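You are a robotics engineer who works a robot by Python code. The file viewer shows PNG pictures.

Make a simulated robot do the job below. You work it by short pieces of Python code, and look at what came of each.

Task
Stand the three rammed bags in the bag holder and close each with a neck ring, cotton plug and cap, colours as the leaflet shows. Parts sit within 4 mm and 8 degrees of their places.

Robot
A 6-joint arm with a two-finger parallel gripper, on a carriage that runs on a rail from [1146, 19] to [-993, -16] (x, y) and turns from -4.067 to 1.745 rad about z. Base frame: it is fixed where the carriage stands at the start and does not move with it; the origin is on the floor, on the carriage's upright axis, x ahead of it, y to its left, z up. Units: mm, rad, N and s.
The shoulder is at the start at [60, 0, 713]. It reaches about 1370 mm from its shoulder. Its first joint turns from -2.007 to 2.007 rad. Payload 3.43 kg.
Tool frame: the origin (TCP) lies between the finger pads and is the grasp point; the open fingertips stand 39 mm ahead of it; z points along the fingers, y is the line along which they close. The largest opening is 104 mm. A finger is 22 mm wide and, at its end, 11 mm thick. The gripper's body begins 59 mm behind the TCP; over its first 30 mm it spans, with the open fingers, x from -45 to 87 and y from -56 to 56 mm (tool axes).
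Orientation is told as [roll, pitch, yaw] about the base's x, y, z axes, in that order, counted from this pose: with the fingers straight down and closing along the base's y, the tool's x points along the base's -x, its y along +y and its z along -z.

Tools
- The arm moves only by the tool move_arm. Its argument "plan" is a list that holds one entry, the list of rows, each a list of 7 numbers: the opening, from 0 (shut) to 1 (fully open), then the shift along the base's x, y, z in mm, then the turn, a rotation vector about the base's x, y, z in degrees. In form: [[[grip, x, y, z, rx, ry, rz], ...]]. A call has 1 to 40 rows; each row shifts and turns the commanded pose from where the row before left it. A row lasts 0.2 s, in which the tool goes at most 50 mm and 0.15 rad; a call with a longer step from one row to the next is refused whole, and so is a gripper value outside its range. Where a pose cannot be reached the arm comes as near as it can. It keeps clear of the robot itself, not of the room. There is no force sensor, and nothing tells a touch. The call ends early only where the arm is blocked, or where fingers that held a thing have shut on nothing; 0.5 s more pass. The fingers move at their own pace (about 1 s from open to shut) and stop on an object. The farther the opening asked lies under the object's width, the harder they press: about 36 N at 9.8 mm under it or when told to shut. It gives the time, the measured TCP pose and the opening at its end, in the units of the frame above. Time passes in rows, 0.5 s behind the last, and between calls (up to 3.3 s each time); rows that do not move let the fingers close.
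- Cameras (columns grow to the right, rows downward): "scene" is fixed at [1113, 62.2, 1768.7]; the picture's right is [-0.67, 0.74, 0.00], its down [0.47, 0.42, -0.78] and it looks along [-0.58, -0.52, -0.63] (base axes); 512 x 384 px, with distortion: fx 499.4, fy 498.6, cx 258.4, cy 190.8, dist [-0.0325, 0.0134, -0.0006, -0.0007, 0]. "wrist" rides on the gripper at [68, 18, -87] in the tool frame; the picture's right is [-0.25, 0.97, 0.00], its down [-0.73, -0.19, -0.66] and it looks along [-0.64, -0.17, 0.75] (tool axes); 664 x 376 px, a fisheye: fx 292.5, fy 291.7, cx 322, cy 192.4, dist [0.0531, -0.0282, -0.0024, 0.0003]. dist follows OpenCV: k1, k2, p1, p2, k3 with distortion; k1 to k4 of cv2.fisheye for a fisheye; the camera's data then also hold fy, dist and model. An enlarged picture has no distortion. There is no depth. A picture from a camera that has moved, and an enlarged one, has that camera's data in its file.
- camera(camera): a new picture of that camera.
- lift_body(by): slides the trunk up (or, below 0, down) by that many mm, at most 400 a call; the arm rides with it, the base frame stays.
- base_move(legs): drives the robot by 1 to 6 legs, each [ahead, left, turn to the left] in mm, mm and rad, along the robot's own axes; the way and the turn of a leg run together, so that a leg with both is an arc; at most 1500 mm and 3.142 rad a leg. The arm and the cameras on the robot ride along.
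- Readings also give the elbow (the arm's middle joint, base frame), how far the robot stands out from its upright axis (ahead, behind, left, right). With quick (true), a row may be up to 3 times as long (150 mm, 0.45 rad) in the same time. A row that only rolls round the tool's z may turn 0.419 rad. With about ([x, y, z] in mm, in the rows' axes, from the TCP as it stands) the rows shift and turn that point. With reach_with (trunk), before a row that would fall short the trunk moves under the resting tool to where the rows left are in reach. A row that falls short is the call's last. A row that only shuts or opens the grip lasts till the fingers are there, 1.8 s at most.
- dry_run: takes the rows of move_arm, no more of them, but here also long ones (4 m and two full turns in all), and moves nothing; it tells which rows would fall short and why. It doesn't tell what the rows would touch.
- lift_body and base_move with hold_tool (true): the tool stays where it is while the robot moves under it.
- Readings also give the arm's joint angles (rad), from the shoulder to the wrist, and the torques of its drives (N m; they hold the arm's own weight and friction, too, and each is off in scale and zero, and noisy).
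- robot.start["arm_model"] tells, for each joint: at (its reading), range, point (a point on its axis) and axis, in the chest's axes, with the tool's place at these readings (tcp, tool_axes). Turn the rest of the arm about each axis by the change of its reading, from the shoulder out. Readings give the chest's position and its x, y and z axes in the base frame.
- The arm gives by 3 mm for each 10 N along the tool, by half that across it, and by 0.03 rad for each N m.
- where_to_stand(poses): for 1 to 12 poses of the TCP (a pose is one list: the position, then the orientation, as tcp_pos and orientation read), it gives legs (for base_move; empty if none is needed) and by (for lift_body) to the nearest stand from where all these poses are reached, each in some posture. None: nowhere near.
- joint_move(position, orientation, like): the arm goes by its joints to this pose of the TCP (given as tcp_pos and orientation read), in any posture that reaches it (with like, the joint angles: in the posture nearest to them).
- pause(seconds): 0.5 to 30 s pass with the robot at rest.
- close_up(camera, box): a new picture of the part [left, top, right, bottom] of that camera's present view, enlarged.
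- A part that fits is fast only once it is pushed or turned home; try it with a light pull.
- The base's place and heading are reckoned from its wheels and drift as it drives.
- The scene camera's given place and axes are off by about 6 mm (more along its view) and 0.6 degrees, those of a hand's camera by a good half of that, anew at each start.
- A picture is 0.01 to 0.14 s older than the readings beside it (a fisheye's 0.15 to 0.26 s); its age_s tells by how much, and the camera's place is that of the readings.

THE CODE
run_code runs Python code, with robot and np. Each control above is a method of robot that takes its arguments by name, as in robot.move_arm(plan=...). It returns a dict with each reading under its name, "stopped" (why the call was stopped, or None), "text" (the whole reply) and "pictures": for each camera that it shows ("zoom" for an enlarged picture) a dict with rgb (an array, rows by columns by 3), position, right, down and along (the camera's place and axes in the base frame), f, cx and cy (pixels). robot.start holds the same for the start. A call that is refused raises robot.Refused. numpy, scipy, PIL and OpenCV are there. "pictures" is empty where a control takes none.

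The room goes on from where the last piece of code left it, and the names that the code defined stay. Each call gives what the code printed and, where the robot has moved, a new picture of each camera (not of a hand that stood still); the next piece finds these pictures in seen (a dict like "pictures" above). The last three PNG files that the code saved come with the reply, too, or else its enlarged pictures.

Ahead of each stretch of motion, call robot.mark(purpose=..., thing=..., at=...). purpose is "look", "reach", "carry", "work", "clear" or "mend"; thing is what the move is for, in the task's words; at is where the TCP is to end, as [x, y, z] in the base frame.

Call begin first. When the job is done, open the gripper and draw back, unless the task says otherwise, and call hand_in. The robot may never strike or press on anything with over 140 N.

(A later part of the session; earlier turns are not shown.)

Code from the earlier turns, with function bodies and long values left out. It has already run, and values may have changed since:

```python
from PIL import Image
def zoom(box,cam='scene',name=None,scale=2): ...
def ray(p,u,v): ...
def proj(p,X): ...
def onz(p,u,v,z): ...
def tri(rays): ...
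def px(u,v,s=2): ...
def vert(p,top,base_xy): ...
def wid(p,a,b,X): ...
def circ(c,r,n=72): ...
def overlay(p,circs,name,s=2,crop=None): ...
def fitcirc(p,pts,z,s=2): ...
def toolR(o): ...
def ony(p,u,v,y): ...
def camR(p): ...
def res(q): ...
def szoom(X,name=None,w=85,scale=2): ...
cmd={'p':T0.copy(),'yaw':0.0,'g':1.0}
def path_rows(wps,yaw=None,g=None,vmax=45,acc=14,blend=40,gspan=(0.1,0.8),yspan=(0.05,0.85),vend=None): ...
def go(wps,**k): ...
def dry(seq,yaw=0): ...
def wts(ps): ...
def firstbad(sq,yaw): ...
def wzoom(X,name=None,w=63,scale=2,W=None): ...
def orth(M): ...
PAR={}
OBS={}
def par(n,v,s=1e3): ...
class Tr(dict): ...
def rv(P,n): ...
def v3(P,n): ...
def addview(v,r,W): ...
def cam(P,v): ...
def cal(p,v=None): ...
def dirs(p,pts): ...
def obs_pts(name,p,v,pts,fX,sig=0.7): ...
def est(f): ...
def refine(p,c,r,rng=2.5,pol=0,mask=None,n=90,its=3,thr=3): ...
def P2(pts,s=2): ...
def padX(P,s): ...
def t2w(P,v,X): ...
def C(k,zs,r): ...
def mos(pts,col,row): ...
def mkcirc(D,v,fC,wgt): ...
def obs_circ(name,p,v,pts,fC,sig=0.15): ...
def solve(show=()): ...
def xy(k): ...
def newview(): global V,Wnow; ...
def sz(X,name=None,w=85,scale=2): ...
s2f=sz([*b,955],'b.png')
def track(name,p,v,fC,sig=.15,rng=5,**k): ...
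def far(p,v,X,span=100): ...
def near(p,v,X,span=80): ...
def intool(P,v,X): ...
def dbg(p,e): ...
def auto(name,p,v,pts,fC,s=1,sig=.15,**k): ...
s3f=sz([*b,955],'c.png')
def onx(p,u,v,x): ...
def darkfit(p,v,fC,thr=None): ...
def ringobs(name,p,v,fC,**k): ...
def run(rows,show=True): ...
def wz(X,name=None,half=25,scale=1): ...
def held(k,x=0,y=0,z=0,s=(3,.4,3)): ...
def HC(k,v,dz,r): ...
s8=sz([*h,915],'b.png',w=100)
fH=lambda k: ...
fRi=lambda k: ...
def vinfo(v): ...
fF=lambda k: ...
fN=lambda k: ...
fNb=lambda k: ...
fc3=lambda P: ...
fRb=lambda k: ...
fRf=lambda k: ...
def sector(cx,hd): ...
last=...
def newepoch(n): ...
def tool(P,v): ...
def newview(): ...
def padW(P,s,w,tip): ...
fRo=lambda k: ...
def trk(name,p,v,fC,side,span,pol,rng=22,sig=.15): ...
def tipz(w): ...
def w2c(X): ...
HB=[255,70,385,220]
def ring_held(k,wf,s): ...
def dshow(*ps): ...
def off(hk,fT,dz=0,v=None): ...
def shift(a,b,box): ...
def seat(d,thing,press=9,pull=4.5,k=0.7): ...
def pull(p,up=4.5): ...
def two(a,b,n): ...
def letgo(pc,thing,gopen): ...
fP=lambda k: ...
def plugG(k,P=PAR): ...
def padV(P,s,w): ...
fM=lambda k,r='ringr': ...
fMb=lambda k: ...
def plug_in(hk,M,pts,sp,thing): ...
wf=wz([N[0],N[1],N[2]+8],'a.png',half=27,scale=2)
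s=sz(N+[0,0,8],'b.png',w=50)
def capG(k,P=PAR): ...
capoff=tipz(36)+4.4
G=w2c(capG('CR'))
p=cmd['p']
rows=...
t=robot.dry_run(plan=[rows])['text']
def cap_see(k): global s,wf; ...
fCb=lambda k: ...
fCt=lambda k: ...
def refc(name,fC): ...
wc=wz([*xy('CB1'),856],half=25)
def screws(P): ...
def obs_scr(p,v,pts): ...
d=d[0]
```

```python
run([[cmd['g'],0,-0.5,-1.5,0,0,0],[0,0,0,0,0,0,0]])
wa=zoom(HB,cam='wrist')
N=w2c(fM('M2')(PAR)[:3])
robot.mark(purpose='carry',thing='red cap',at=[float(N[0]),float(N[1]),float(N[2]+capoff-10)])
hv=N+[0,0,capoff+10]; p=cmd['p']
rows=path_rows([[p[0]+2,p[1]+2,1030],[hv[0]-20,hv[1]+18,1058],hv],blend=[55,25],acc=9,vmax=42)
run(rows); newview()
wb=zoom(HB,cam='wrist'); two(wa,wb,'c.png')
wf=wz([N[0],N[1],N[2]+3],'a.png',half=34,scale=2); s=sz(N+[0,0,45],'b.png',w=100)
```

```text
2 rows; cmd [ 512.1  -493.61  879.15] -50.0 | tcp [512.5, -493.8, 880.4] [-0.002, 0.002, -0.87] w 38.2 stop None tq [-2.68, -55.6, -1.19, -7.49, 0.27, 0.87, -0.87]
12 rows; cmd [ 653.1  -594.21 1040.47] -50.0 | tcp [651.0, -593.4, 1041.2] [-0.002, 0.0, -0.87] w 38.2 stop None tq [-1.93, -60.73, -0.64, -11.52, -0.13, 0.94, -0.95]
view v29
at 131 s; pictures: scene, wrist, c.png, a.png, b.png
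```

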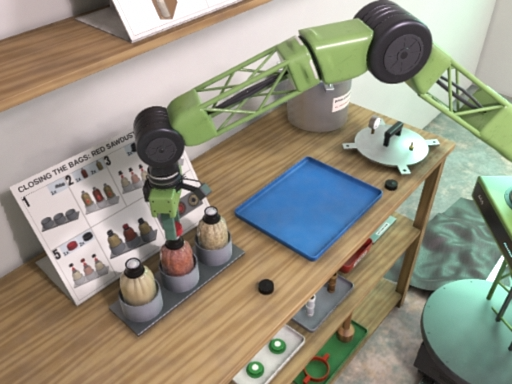

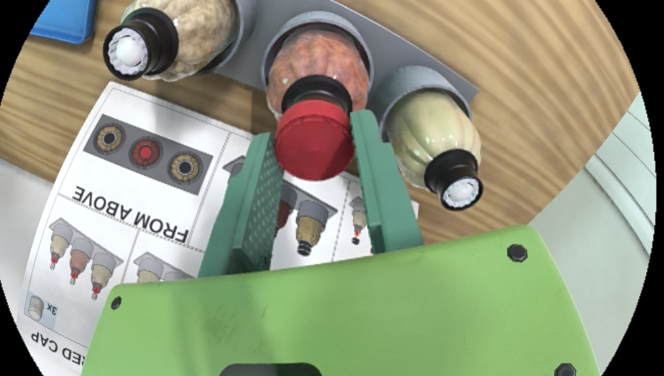

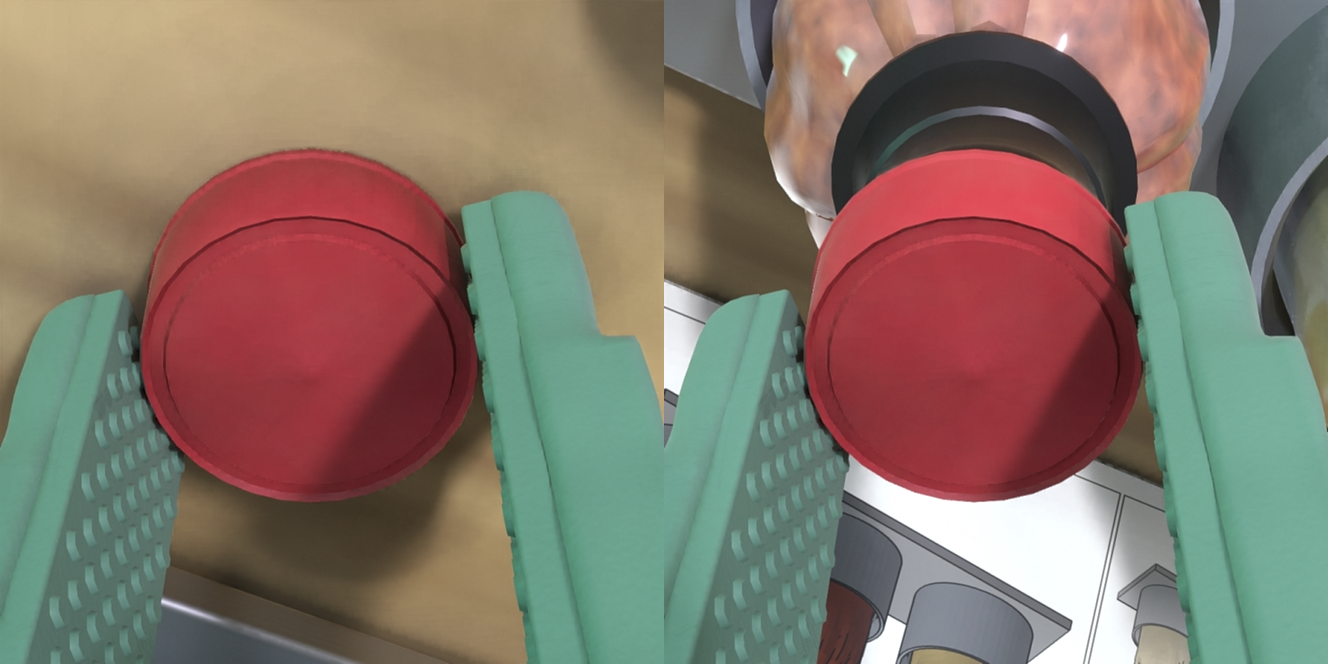

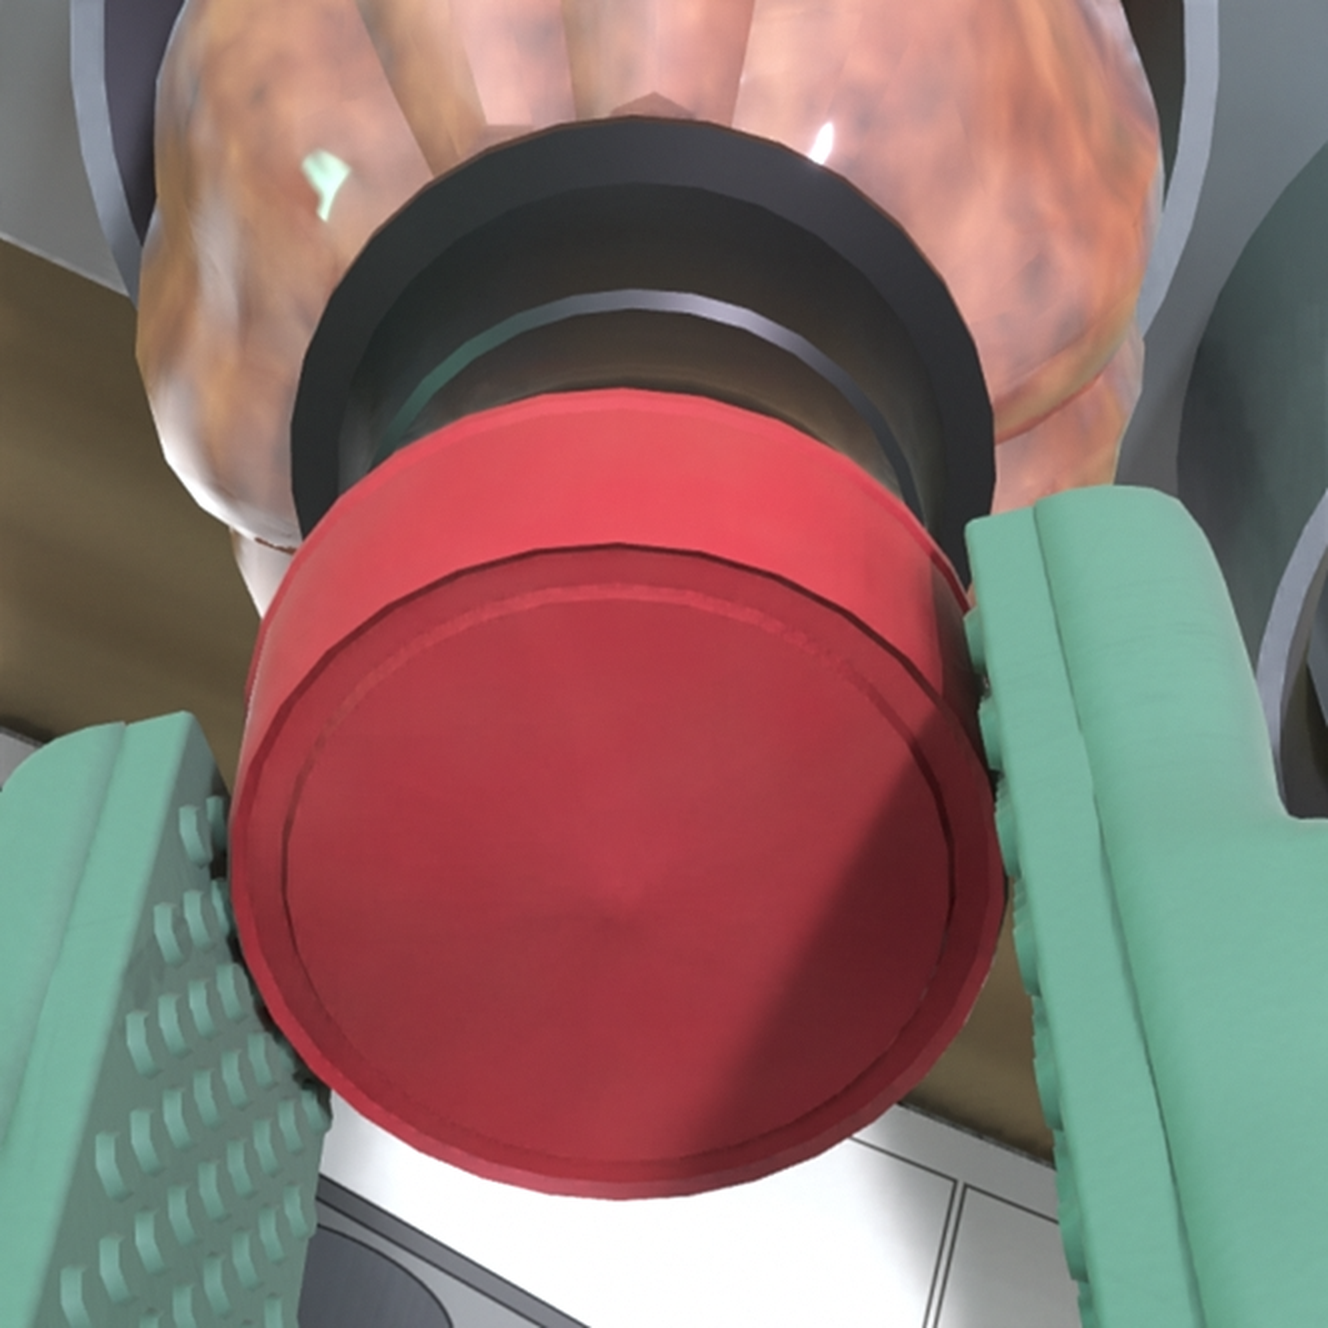

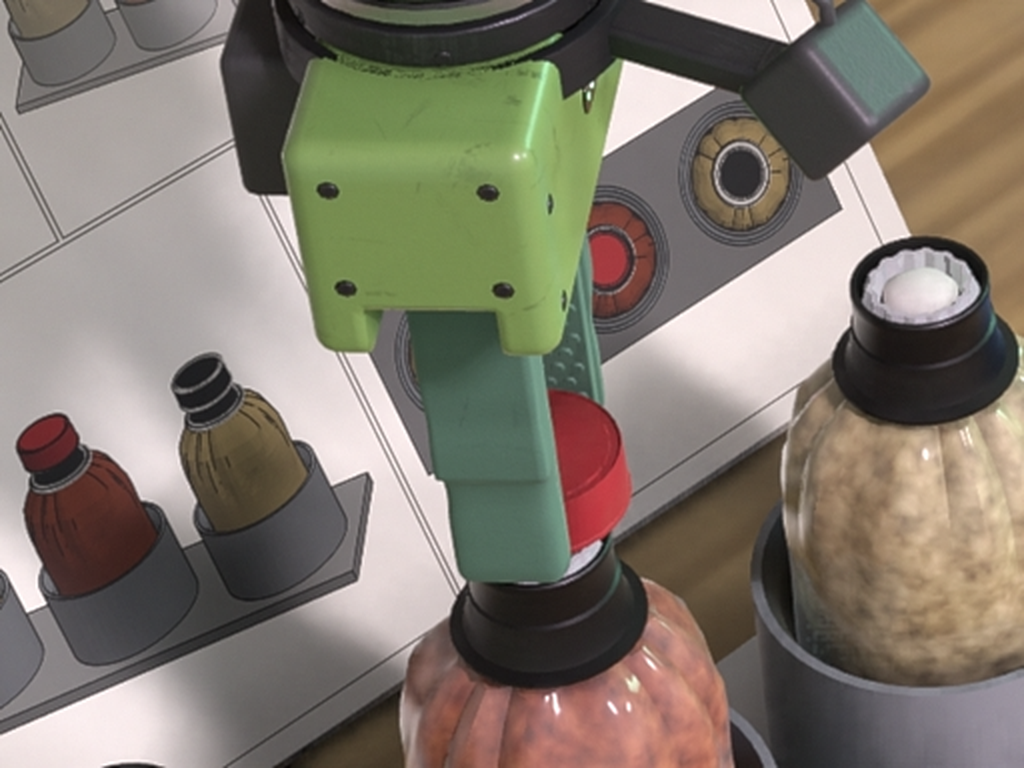

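```python
for k in '123': par(f'K{k}x',PAR[f'M{k}x'],1);par(f'K{k}y',PAR[f'M{k}y'],1)
held('hCR',0,0,33,(1.5,.4,1.2))
def HCt(k,v): return lambda P:(*t2w(P,v,v3(P,k)-[0,0,P['caph']])[0],P['capr2'])
trk(V+'hb',wf,V,HC('hCR',V,[],'capb2'),'near',55,0); trk(V+'ht',wf,V,HCt('hCR',V),'far',50,0)
trk(V+'Kb',wf,V,fMb('K2'),'near',85,1)
obs_scr(s,V,[(327,190),(488,192),(346,288),(504,290)])
s2=sz(N); trk(V+'sKb',s2,None,fMb('K2'),'near',85,1)
obs_circ(V+'shb',s,None,P2([(573,553),(598,541),(620,521),(631,497)]),HC('hCR',V,[],'capb'),.3)
obs_circ(V+'sht',s,None,P2([(556,391),(585,398),(610,417),(622,440)]),(lambda f:lambda P:(*f(P)[:3],P['capr']))(HCt('hCR',V)),.3)
ex=[]
for k in ('K1','K3'):
    w=wz([*xy(k),988],half=28); trk(V+k+'o',w,V,fM(k),'far',70,1); trk(V+k+'b',w,V,fMb(k),'near',70,1); ex.append(w)
    s_=sz([*xy(k),985]); trk('s'+k,s_,None,fM(k),'far',75,1); trk('sb'+k,s_,None,fMb(k),'near',75,1)
solve(show=['hCR.','K\\d.','M\\d.']); d=off('hCR',fM('K2')); dshow(wf,*ex)
```

```text
v29hb 28 shift [-0.47  0.13] dr 0.15
v29ht 25 shift [-0.46  0.  ] dr 0.31
v29Kb 42 shift [-0.91 -0.17] dr 0.06
v29sKb 34 shift [0.04 0.19] dr -0.19
v29K1o 35 shift [-0.53  0.07] dr -0.25
v29K1b 30 shift [-0.96  0.4 ] dr -0.17
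sK1 38 shift [ 0.1  -0.04] dr -0.09
sbK1 38 shift [0.28 0.13] dr -0.14
v29K3o 35 shift [-0.67 -0.15] dr -0.12
v29K3b 34 shift [-0.63 -0.17] dr -0.07
sK3 36 shift [-0.2  -0.03] dr -0.16
sbK3 30 shift [0.16 0.48] dr -0.37
large rms: {'s1f': 1.9, 'sH3b': 1.5, 'sH1b': 1.4, 'sR1': 2.0, 'sR2': 2.0, 'sR3': 2.5, 'v18R2o': 1.4}
hCR0=0.92(0.14)  hCR1=-0.08(0.11)  hCR2=32.08(0.33)
K1x=762.18(0.31)  K1y=-596.60(0.38)  K2x=652.63(0.29)  K2y=-594.77(0.33)  K3x=541.38(0.30)  K3y=-591.98(0.30)
M1x=762.03(0.31)  M1y=-596.64(0.38)  M2x=652.76(0.29)  M2y=-594.76(0.33)  M3x=541.47(0.30)  M3y=-592.11(0.30)
target - held (array([  1.36,  -1.32, -11.75]), array([0.1 , 0.14, 0.21]))
v29 [ 651.93 -594.12 1041.64] {'Ta': array([ 651. , -593.4, 1041.2]), 'Tb': array([ 652.14, -594.02, 1041.34]), 'cmd': array([ 653.1 , -594.21, 1040.47])}
at 131 s; pictures: a.png
```

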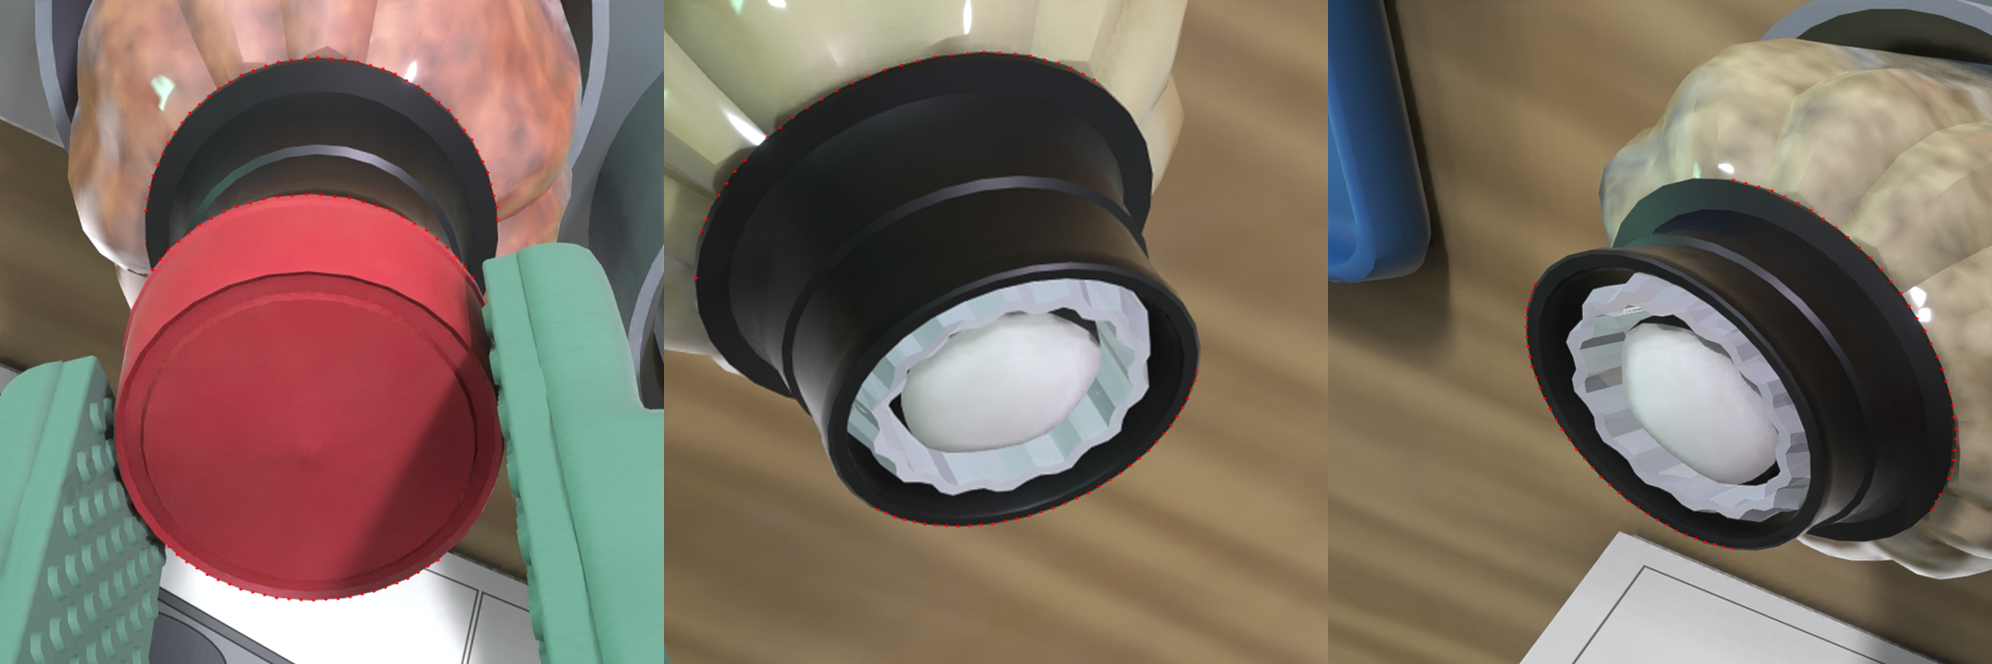

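```python
pc,w0,s0=seat(d+[0,0,-10],'red cap',press=0.5,k=0.85); newview()
def cap_state(hk,K,pol=0):
    h2=hk+V; held(h2,*v3(PAR,hk),(1.5,.4,1.5))
    w=wz([*xy(K),995],half=34); s_=sz(N,'b.png',w=60)
    trk(V+'ht',w,V,HCt(h2,V),'far',50,0)
    if pol is not None: trk(V+'hb',w,V,HC(h2,V,[],'capb2'),'near',55,pol)
    trk(V+'Kb',w,V,fMb(K),'near',60,1)
    solve(show=[h2+'.']); d=off(h2,fM(K)); Image.fromarray(w['dbg']).resize((1328,1328),Image.LANCZOS).save('a.png'); return d
d2=cap_state('hCR','K2')
```

```text
5 rows; cmd [ 654.26 -595.33 1018.22] -50.0 | tcp [654.0, -595.7, 1020.0] [-0.002, 0.004, -0.87] w 38.2 stop None tq [-5.0, -61.92, -1.42, -9.41, 0.46, 0.6, -1.01]
view v30
v30ht 25 shift [-0.1  -0.03] dr -0.01
v30hb 27 shift [-0.04 -0.05] dr 0.06
v30Kb 30 shift [ 0.24 -0.5 ] dr -0.02
large rms: {'s1f': 1.9, 'sH3b': 1.5, 'sH1b': 1.4, 'sR1': 2.0, 'sR2': 2.0, 'sR3': 2.5, 'v18R2o': 1.4}
hCRv300=1.00(0.18)  hCRv301=-0.13(0.11)  hCRv302=32.04(0.38)
target - held (array([-0.21,  0.09,  9.96]), array([0.16, 0.28, 0.72]))
v30 [ 653.69 -595.6  1019.89] {'Ta': array([ 654. , -595.7, 1020. ]), 'Tb': array([ 654.46, -595.33, 1019.81]), 'cmd': array([ 654.26, -595.33, 1018.22])}
at 132 s; pictures: scene, wrist, b.png, a.png
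```

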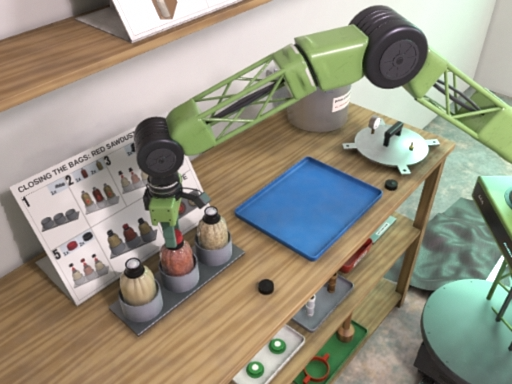

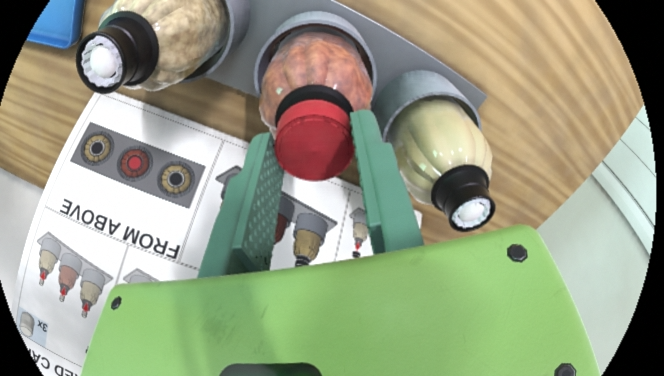

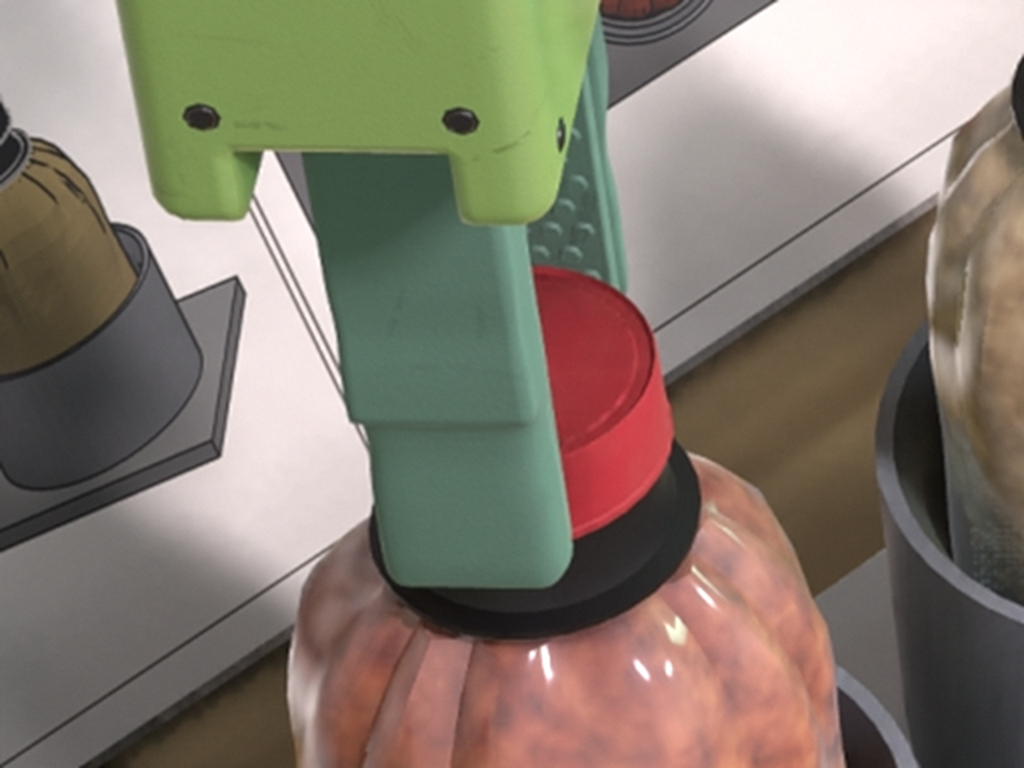

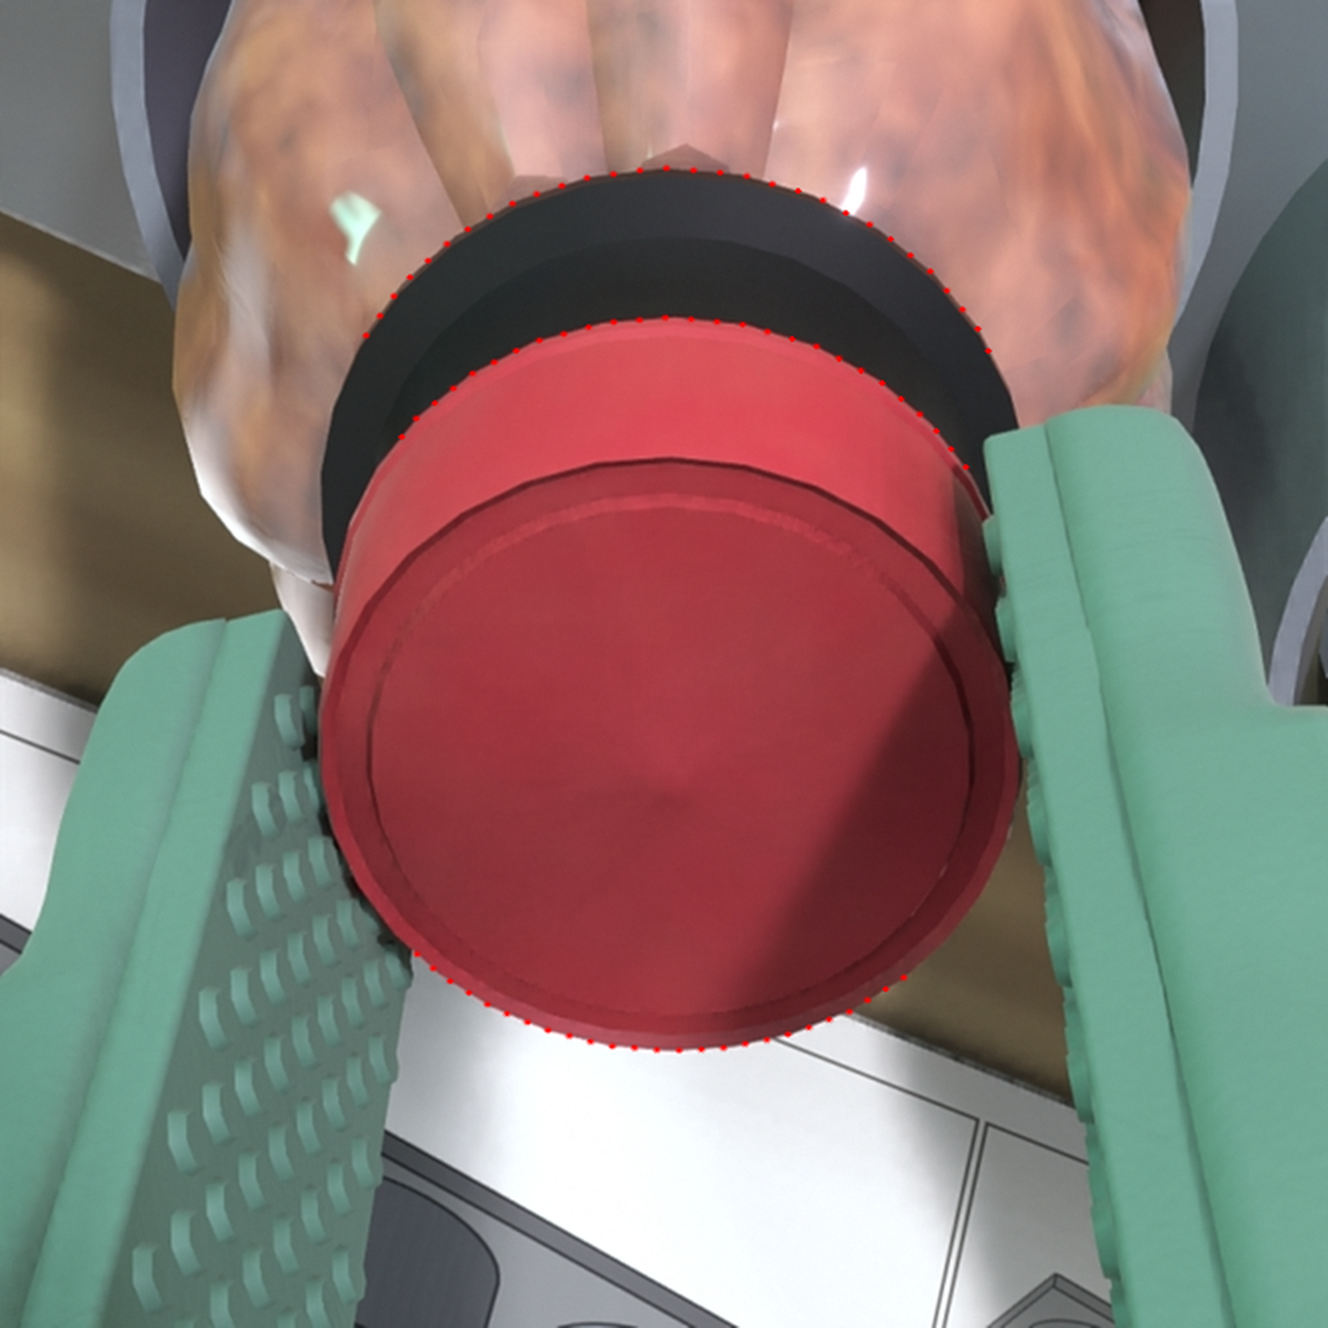

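```python
run([[0,0,0,-3,0,0,0],[0,0,0,-4,0,0,0],[0,0,0,-3,0,0,0]]); newview()
d3=cap_state('hCR','K2'); wp=zoom(HB,cam='wrist'); sp_=sz(N)
print('press: bag in wrist',shift(w0,wp,(230,10,400,125)),'cap in wrist',shift(w0,wp,(200,205,420,260)),'hand in scene',shift(s0,sp_,(130,20,290,120)))
pc[2]=min(pc[2],last['tcp_pos'][2]-1.0)
w1_,s1_=pull(pc)
print('pull: bag in wrist',shift(wp,w1_,(230,10,400,125)),'cap in wrist',shift(wp,w1_,(200,205,420,260)),'bag in scene',shift(sp_,s1_,(230,300,330,375)),'hand in scene',shift(sp_,s1_,(130,20,290,120)))
two(wp,w1_,'a.png');two(sp_,s1_,'c.png')
```

```text
3 rows; cmd [ 654.26 -595.33 1008.22] -50.0 | tcp [654.5, -595.0, 1019.9] [0.0, 0.0, -0.87] w 38.2 stop None tq [-1.62, -43.23, -1.7, -3.43, 0.12, 0.37, -1.18]
view v31
v31ht 25 shift [-0.02 -0.06] dr 0.0
v31hb 28 shift [-0.07  0.02] dr 0.02
v31Kb 30 shift [ 0.65 -0.1 ] dr 0.04
large rms: {'s1f': 1.9, 'sH3b': 1.5, 'sH1b': 1.4, 'sR1': 2.0, 'sR2': 2.0, 'sR3': 2.5, 'v18R2o': 1.4}
hCRv310=1.08(0.18)  hCRv311=-0.08(0.11)  hCRv312=31.84(0.37)
target - held (array([ 0.02, -0.13, 10.17]), array([0.16, 0.28, 0.72]))
v31 [ 653.38 -595.41 1019.49] {'Ta': array([ 654.5, -595. , 1019.9]), 'Tb': array([ 654.03, -594.86, 1019.07]), 'cmd': array([ 654.26, -595.33, 1008.22])}
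press: bag in wrist [1.07 2.77 1.  ] cap in wrist [-0.02  0.01  1.  ] hand in scene [ 1.86 -0.17  0.97]
3 rows; cmd [ 654.26 -595.33 1023.22] -50.0 | tcp [653.6, -595.0, 1022.5] [-0.002, 0.002, -0.87] w 38.2 stop None tq [-2.13, -65.32, -0.65, -12.73, 0.34, 1.17, -0.99]
pull: bag in wrist [ 0.11 -0.2   1.  ] cap in wrist [ 0.06 -0.02  1.  ] bag in scene [-2.15 -6.03  1.  ] hand in scene [-2.73 -7.18  0.97]
at 134 s; pictures: scene, wrist, b.png, a.png, c.png
```

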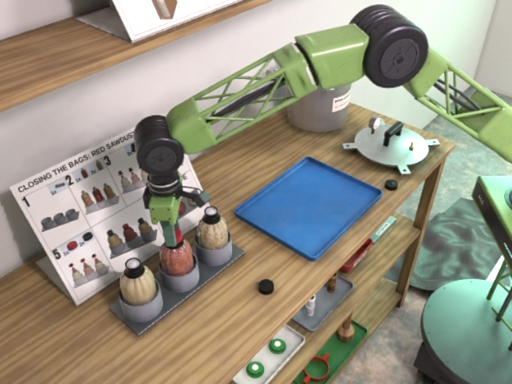

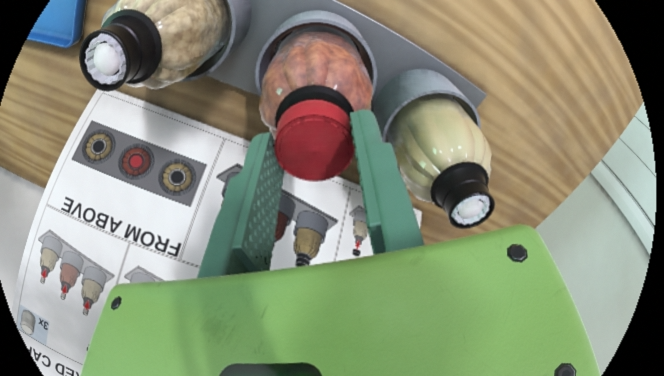

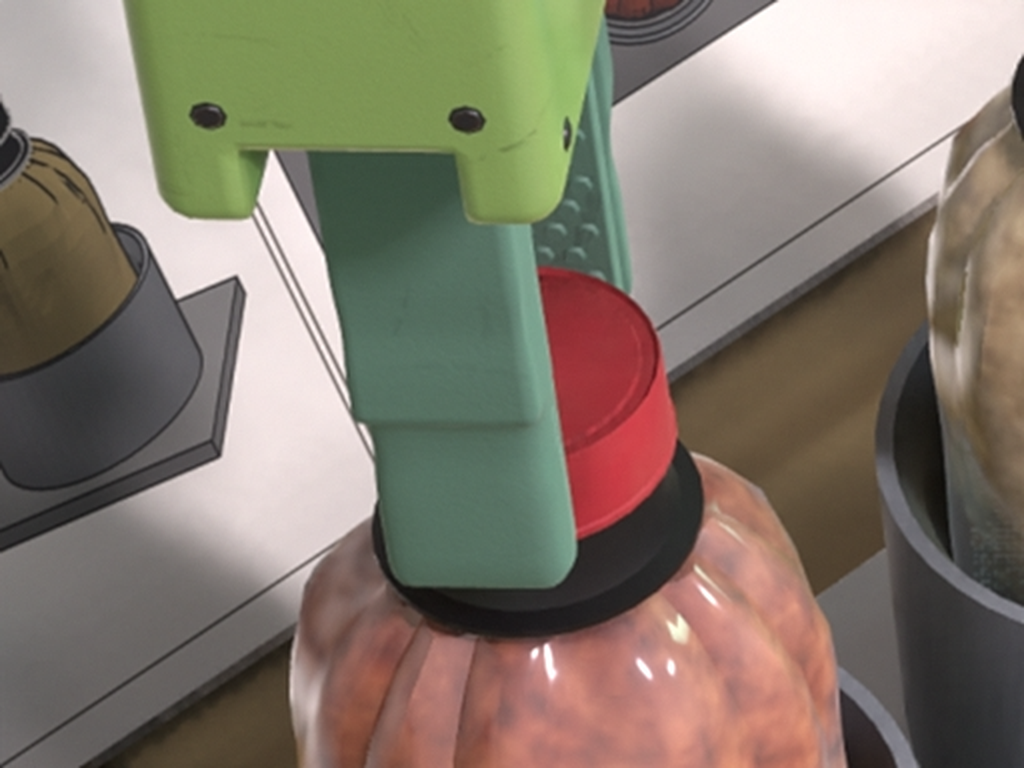

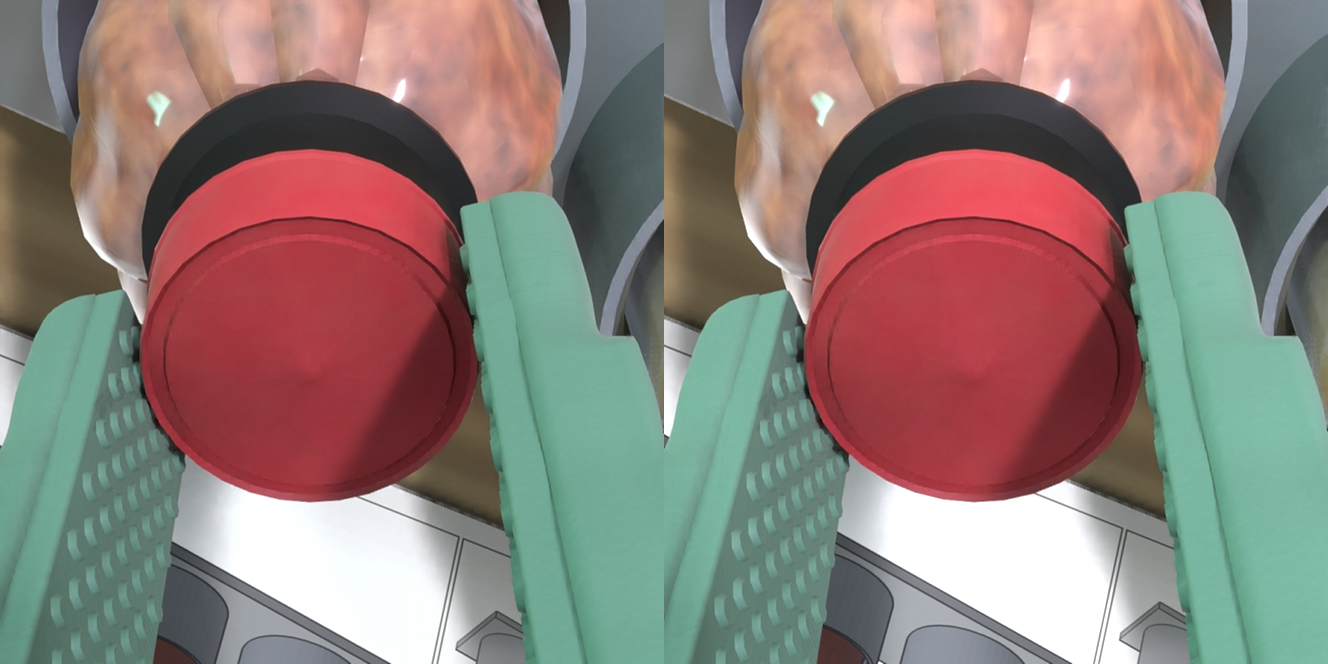

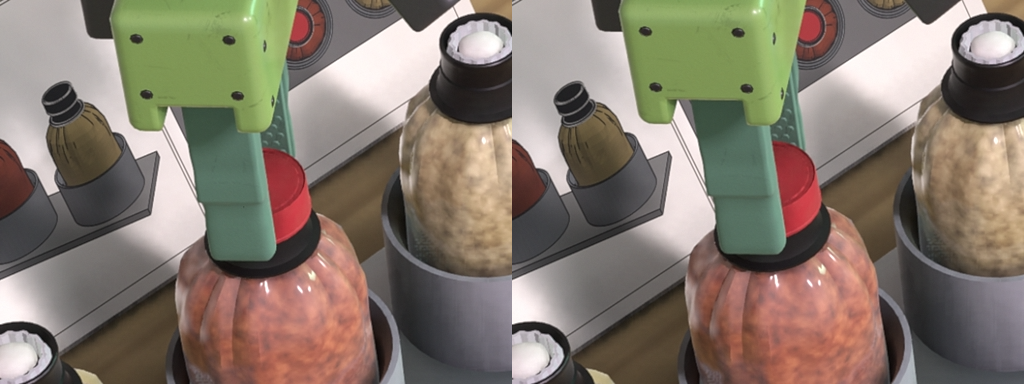

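```python
letgo(pc,'red cap',0.48)
G=w2c(capG('CB1'))+[0.3,-0.6,-1.2]; robot.mark(purpose='reach',thing='black cap',at=[float(x) for x in G]); p=cmd['p']
rows=path_rows([[p[0]-1,p[1]+2,1056],[G[0]+2,G[1]-4,1020],G],blend=[22,60],acc=9,vmax=40)
t=robot.dry_run(plan=[rows])['text']; assert 'every row' in t,t
run(rows); newview(); d=cap_see('CB1')
s_=sz([*xy('K2'),980],'c.png')
```

```text
3 rows; cmd [ 654.26 -595.33 1018.72] -50.0 | tcp [653.7, -595.6, 1019.7] [-0.002, 0.002, -0.87] w 50.1 stop None tq [-2.71, -64.35, -2.47, -10.37, 0.28, 0.9, -0.74]
13 rows; cmd [ 537.29 -426.53  879.17] -50.0 | tcp [535.4, -427.8, 879.4] [-0.002, 0.002, -0.87] w 50.1 stop None tq [-1.96, -53.52, -2.2, -5.9, 0.54, 1.33, -1.05]
view v32
v32CB1 29 shift [-1.69 -0.48] dr -0.81
v32CB1t 26 shift [-2.53  0.34] dr 0.18
large rms: {'s1f': 1.9, 'sH3b': 1.5, 'sH1b': 1.4, 'sR1': 2.0, 'sR2': 2.0, 'sR3': 2.5, 'v18R2o': 1.4}
CB1x=536.84(0.31)  CB1y=-426.44(0.30)  caph=13.73(0.11)  capr=18.48(0.05)  capb=19.09(0.07)
(array([ 0.47, -0.72, -2.05]), array([0.13, 0.17, 0.36]))
v32 [ 536.36 -425.72  882.48] {'Ta': array([ 535.4, -427.8,  879.4]), 'Tb': array([ 535.73, -427.92,  878.04]), 'cmd': array([ 537.29, -426.53,  879.17])}
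at 138 s; pictures: scene, wrist, b.png, a.png, c.png
```

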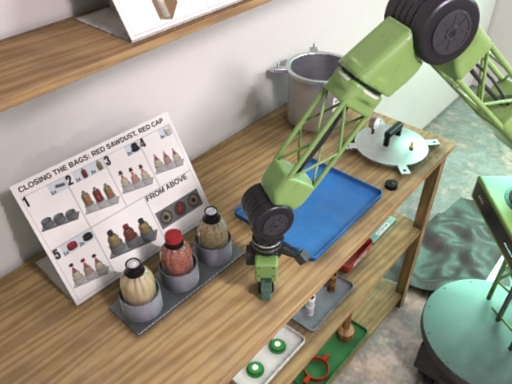

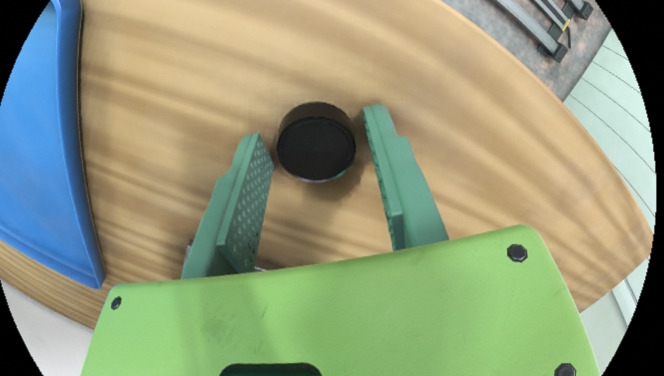

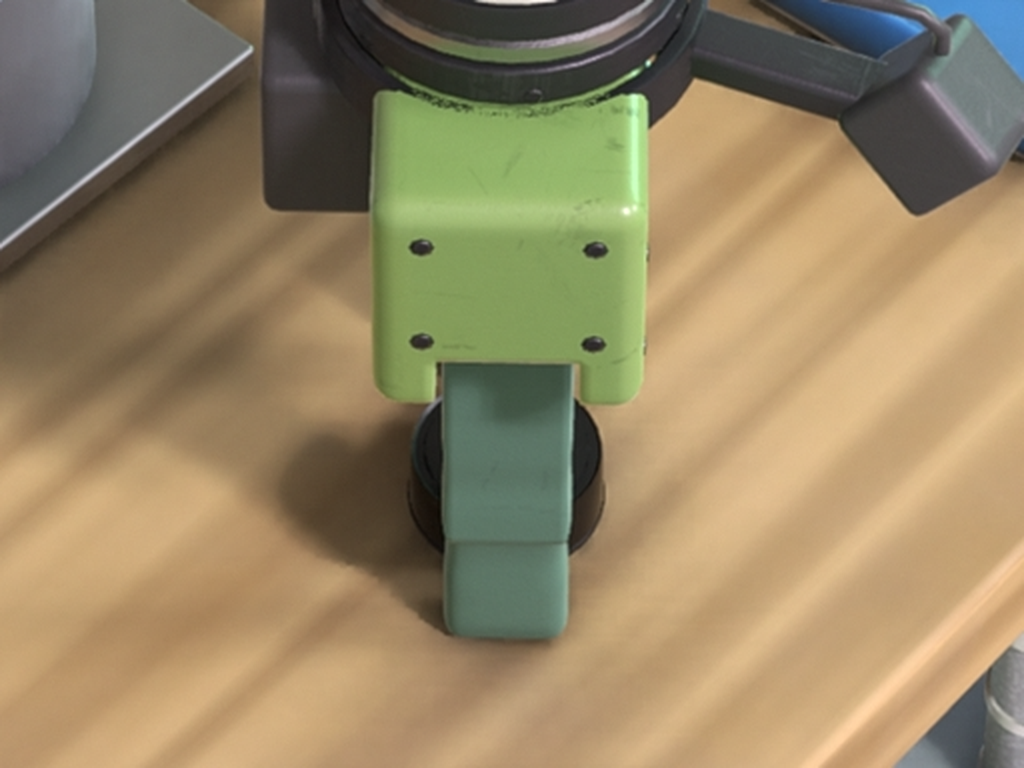

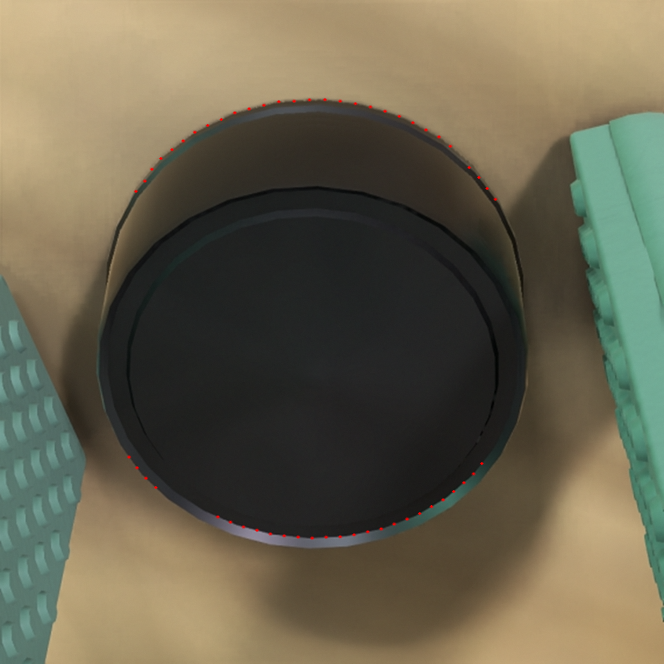

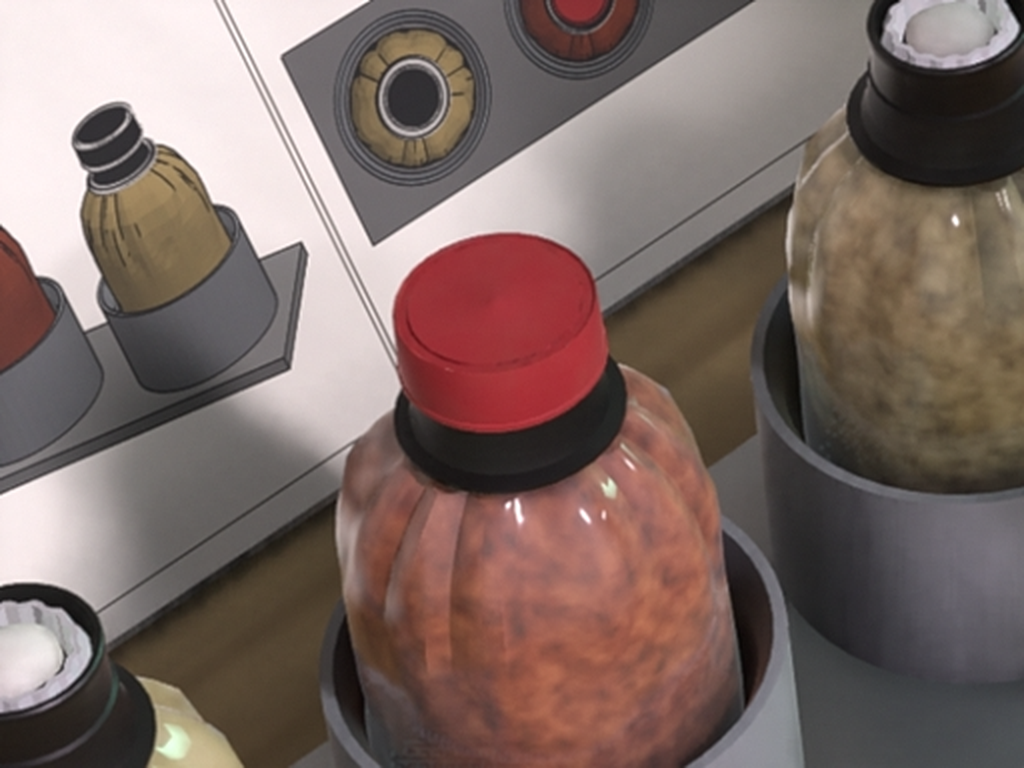

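```python
OBS.pop('v32CB1t')
obs_circ('v32CB1t',wf,V,[(128,459),(185,514),(245,540),(310,548),(380,541),(440,513),(497,460)],fCt('CB1'),.2); obs_scr(s,V,[(421,247),(596,250),(422,341),(594,344)])
solve(); d=est(lambda P:capG('CB1',P)-tool(P,V)[0])[0]; print(d); assert np.abs(d).max()<2.5
run([[0,0,0,0,0,0,0]])
wa=zoom(HB,cam='wrist')
N=w2c(fM('K1')(PAR)[:3])
robot.mark(purpose='carry',thing='black cap',at=[float(N[0]),float(N[1]),float(N[2]+capoff-10)])
hv=N+[0.3-d[0],-0.3-d[1],capoff+9]; p=cmd['p']
rows=path_rows([[p[0]+8,p[1]-8,1020],[hv[0]-60,hv[1]+45,1062],[hv[0]-5,hv[1]+4,1060],hv],blend=[60,50,18],acc=9,vmax=42)
t=robot.dry_run(plan=[rows])['text']; assert 'every row' in t,t
run(rows); newview()
wb=zoom(HB,cam='wrist'); two(wa,wb,'c.png')
wf=wz([N[0],N[1],N[2]+3],'a.png',half=34,scale=2); s=sz(N+[0,0,45],'b.png',w=100)
```

```text
large rms: {'s1f': 1.9, 'sH3b': 1.5, 'sH1b': 1.4, 'sR1': 2.0, 'sR2': 2.0, 'sR3': 2.5, 'v18R2o': 1.4}
[0.35 0.11 0.54]
1 rows; cmd [ 537.29 -426.53  879.17] -50.0 | tcp [535.3, -427.8, 879.3] [-0.002, 0.002, -0.87] w 37.9 stop None tq [-2.97, -55.23, -1.56, -8.91, 0.46, 0.99, -0.94]
15 rows; cmd [ 762.42 -596.4  1039.43] -50.0 | tcp [761.3, -596.4, 1040.2] [-0.002, 0.002, -0.87] w 37.9 stop None tq [-5.17, -70.82, -2.32, -13.04, -0.1, 0.99, -1.21]
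view v33
at 142 s; pictures: scene, wrist, c.png, a.png, b.png
```

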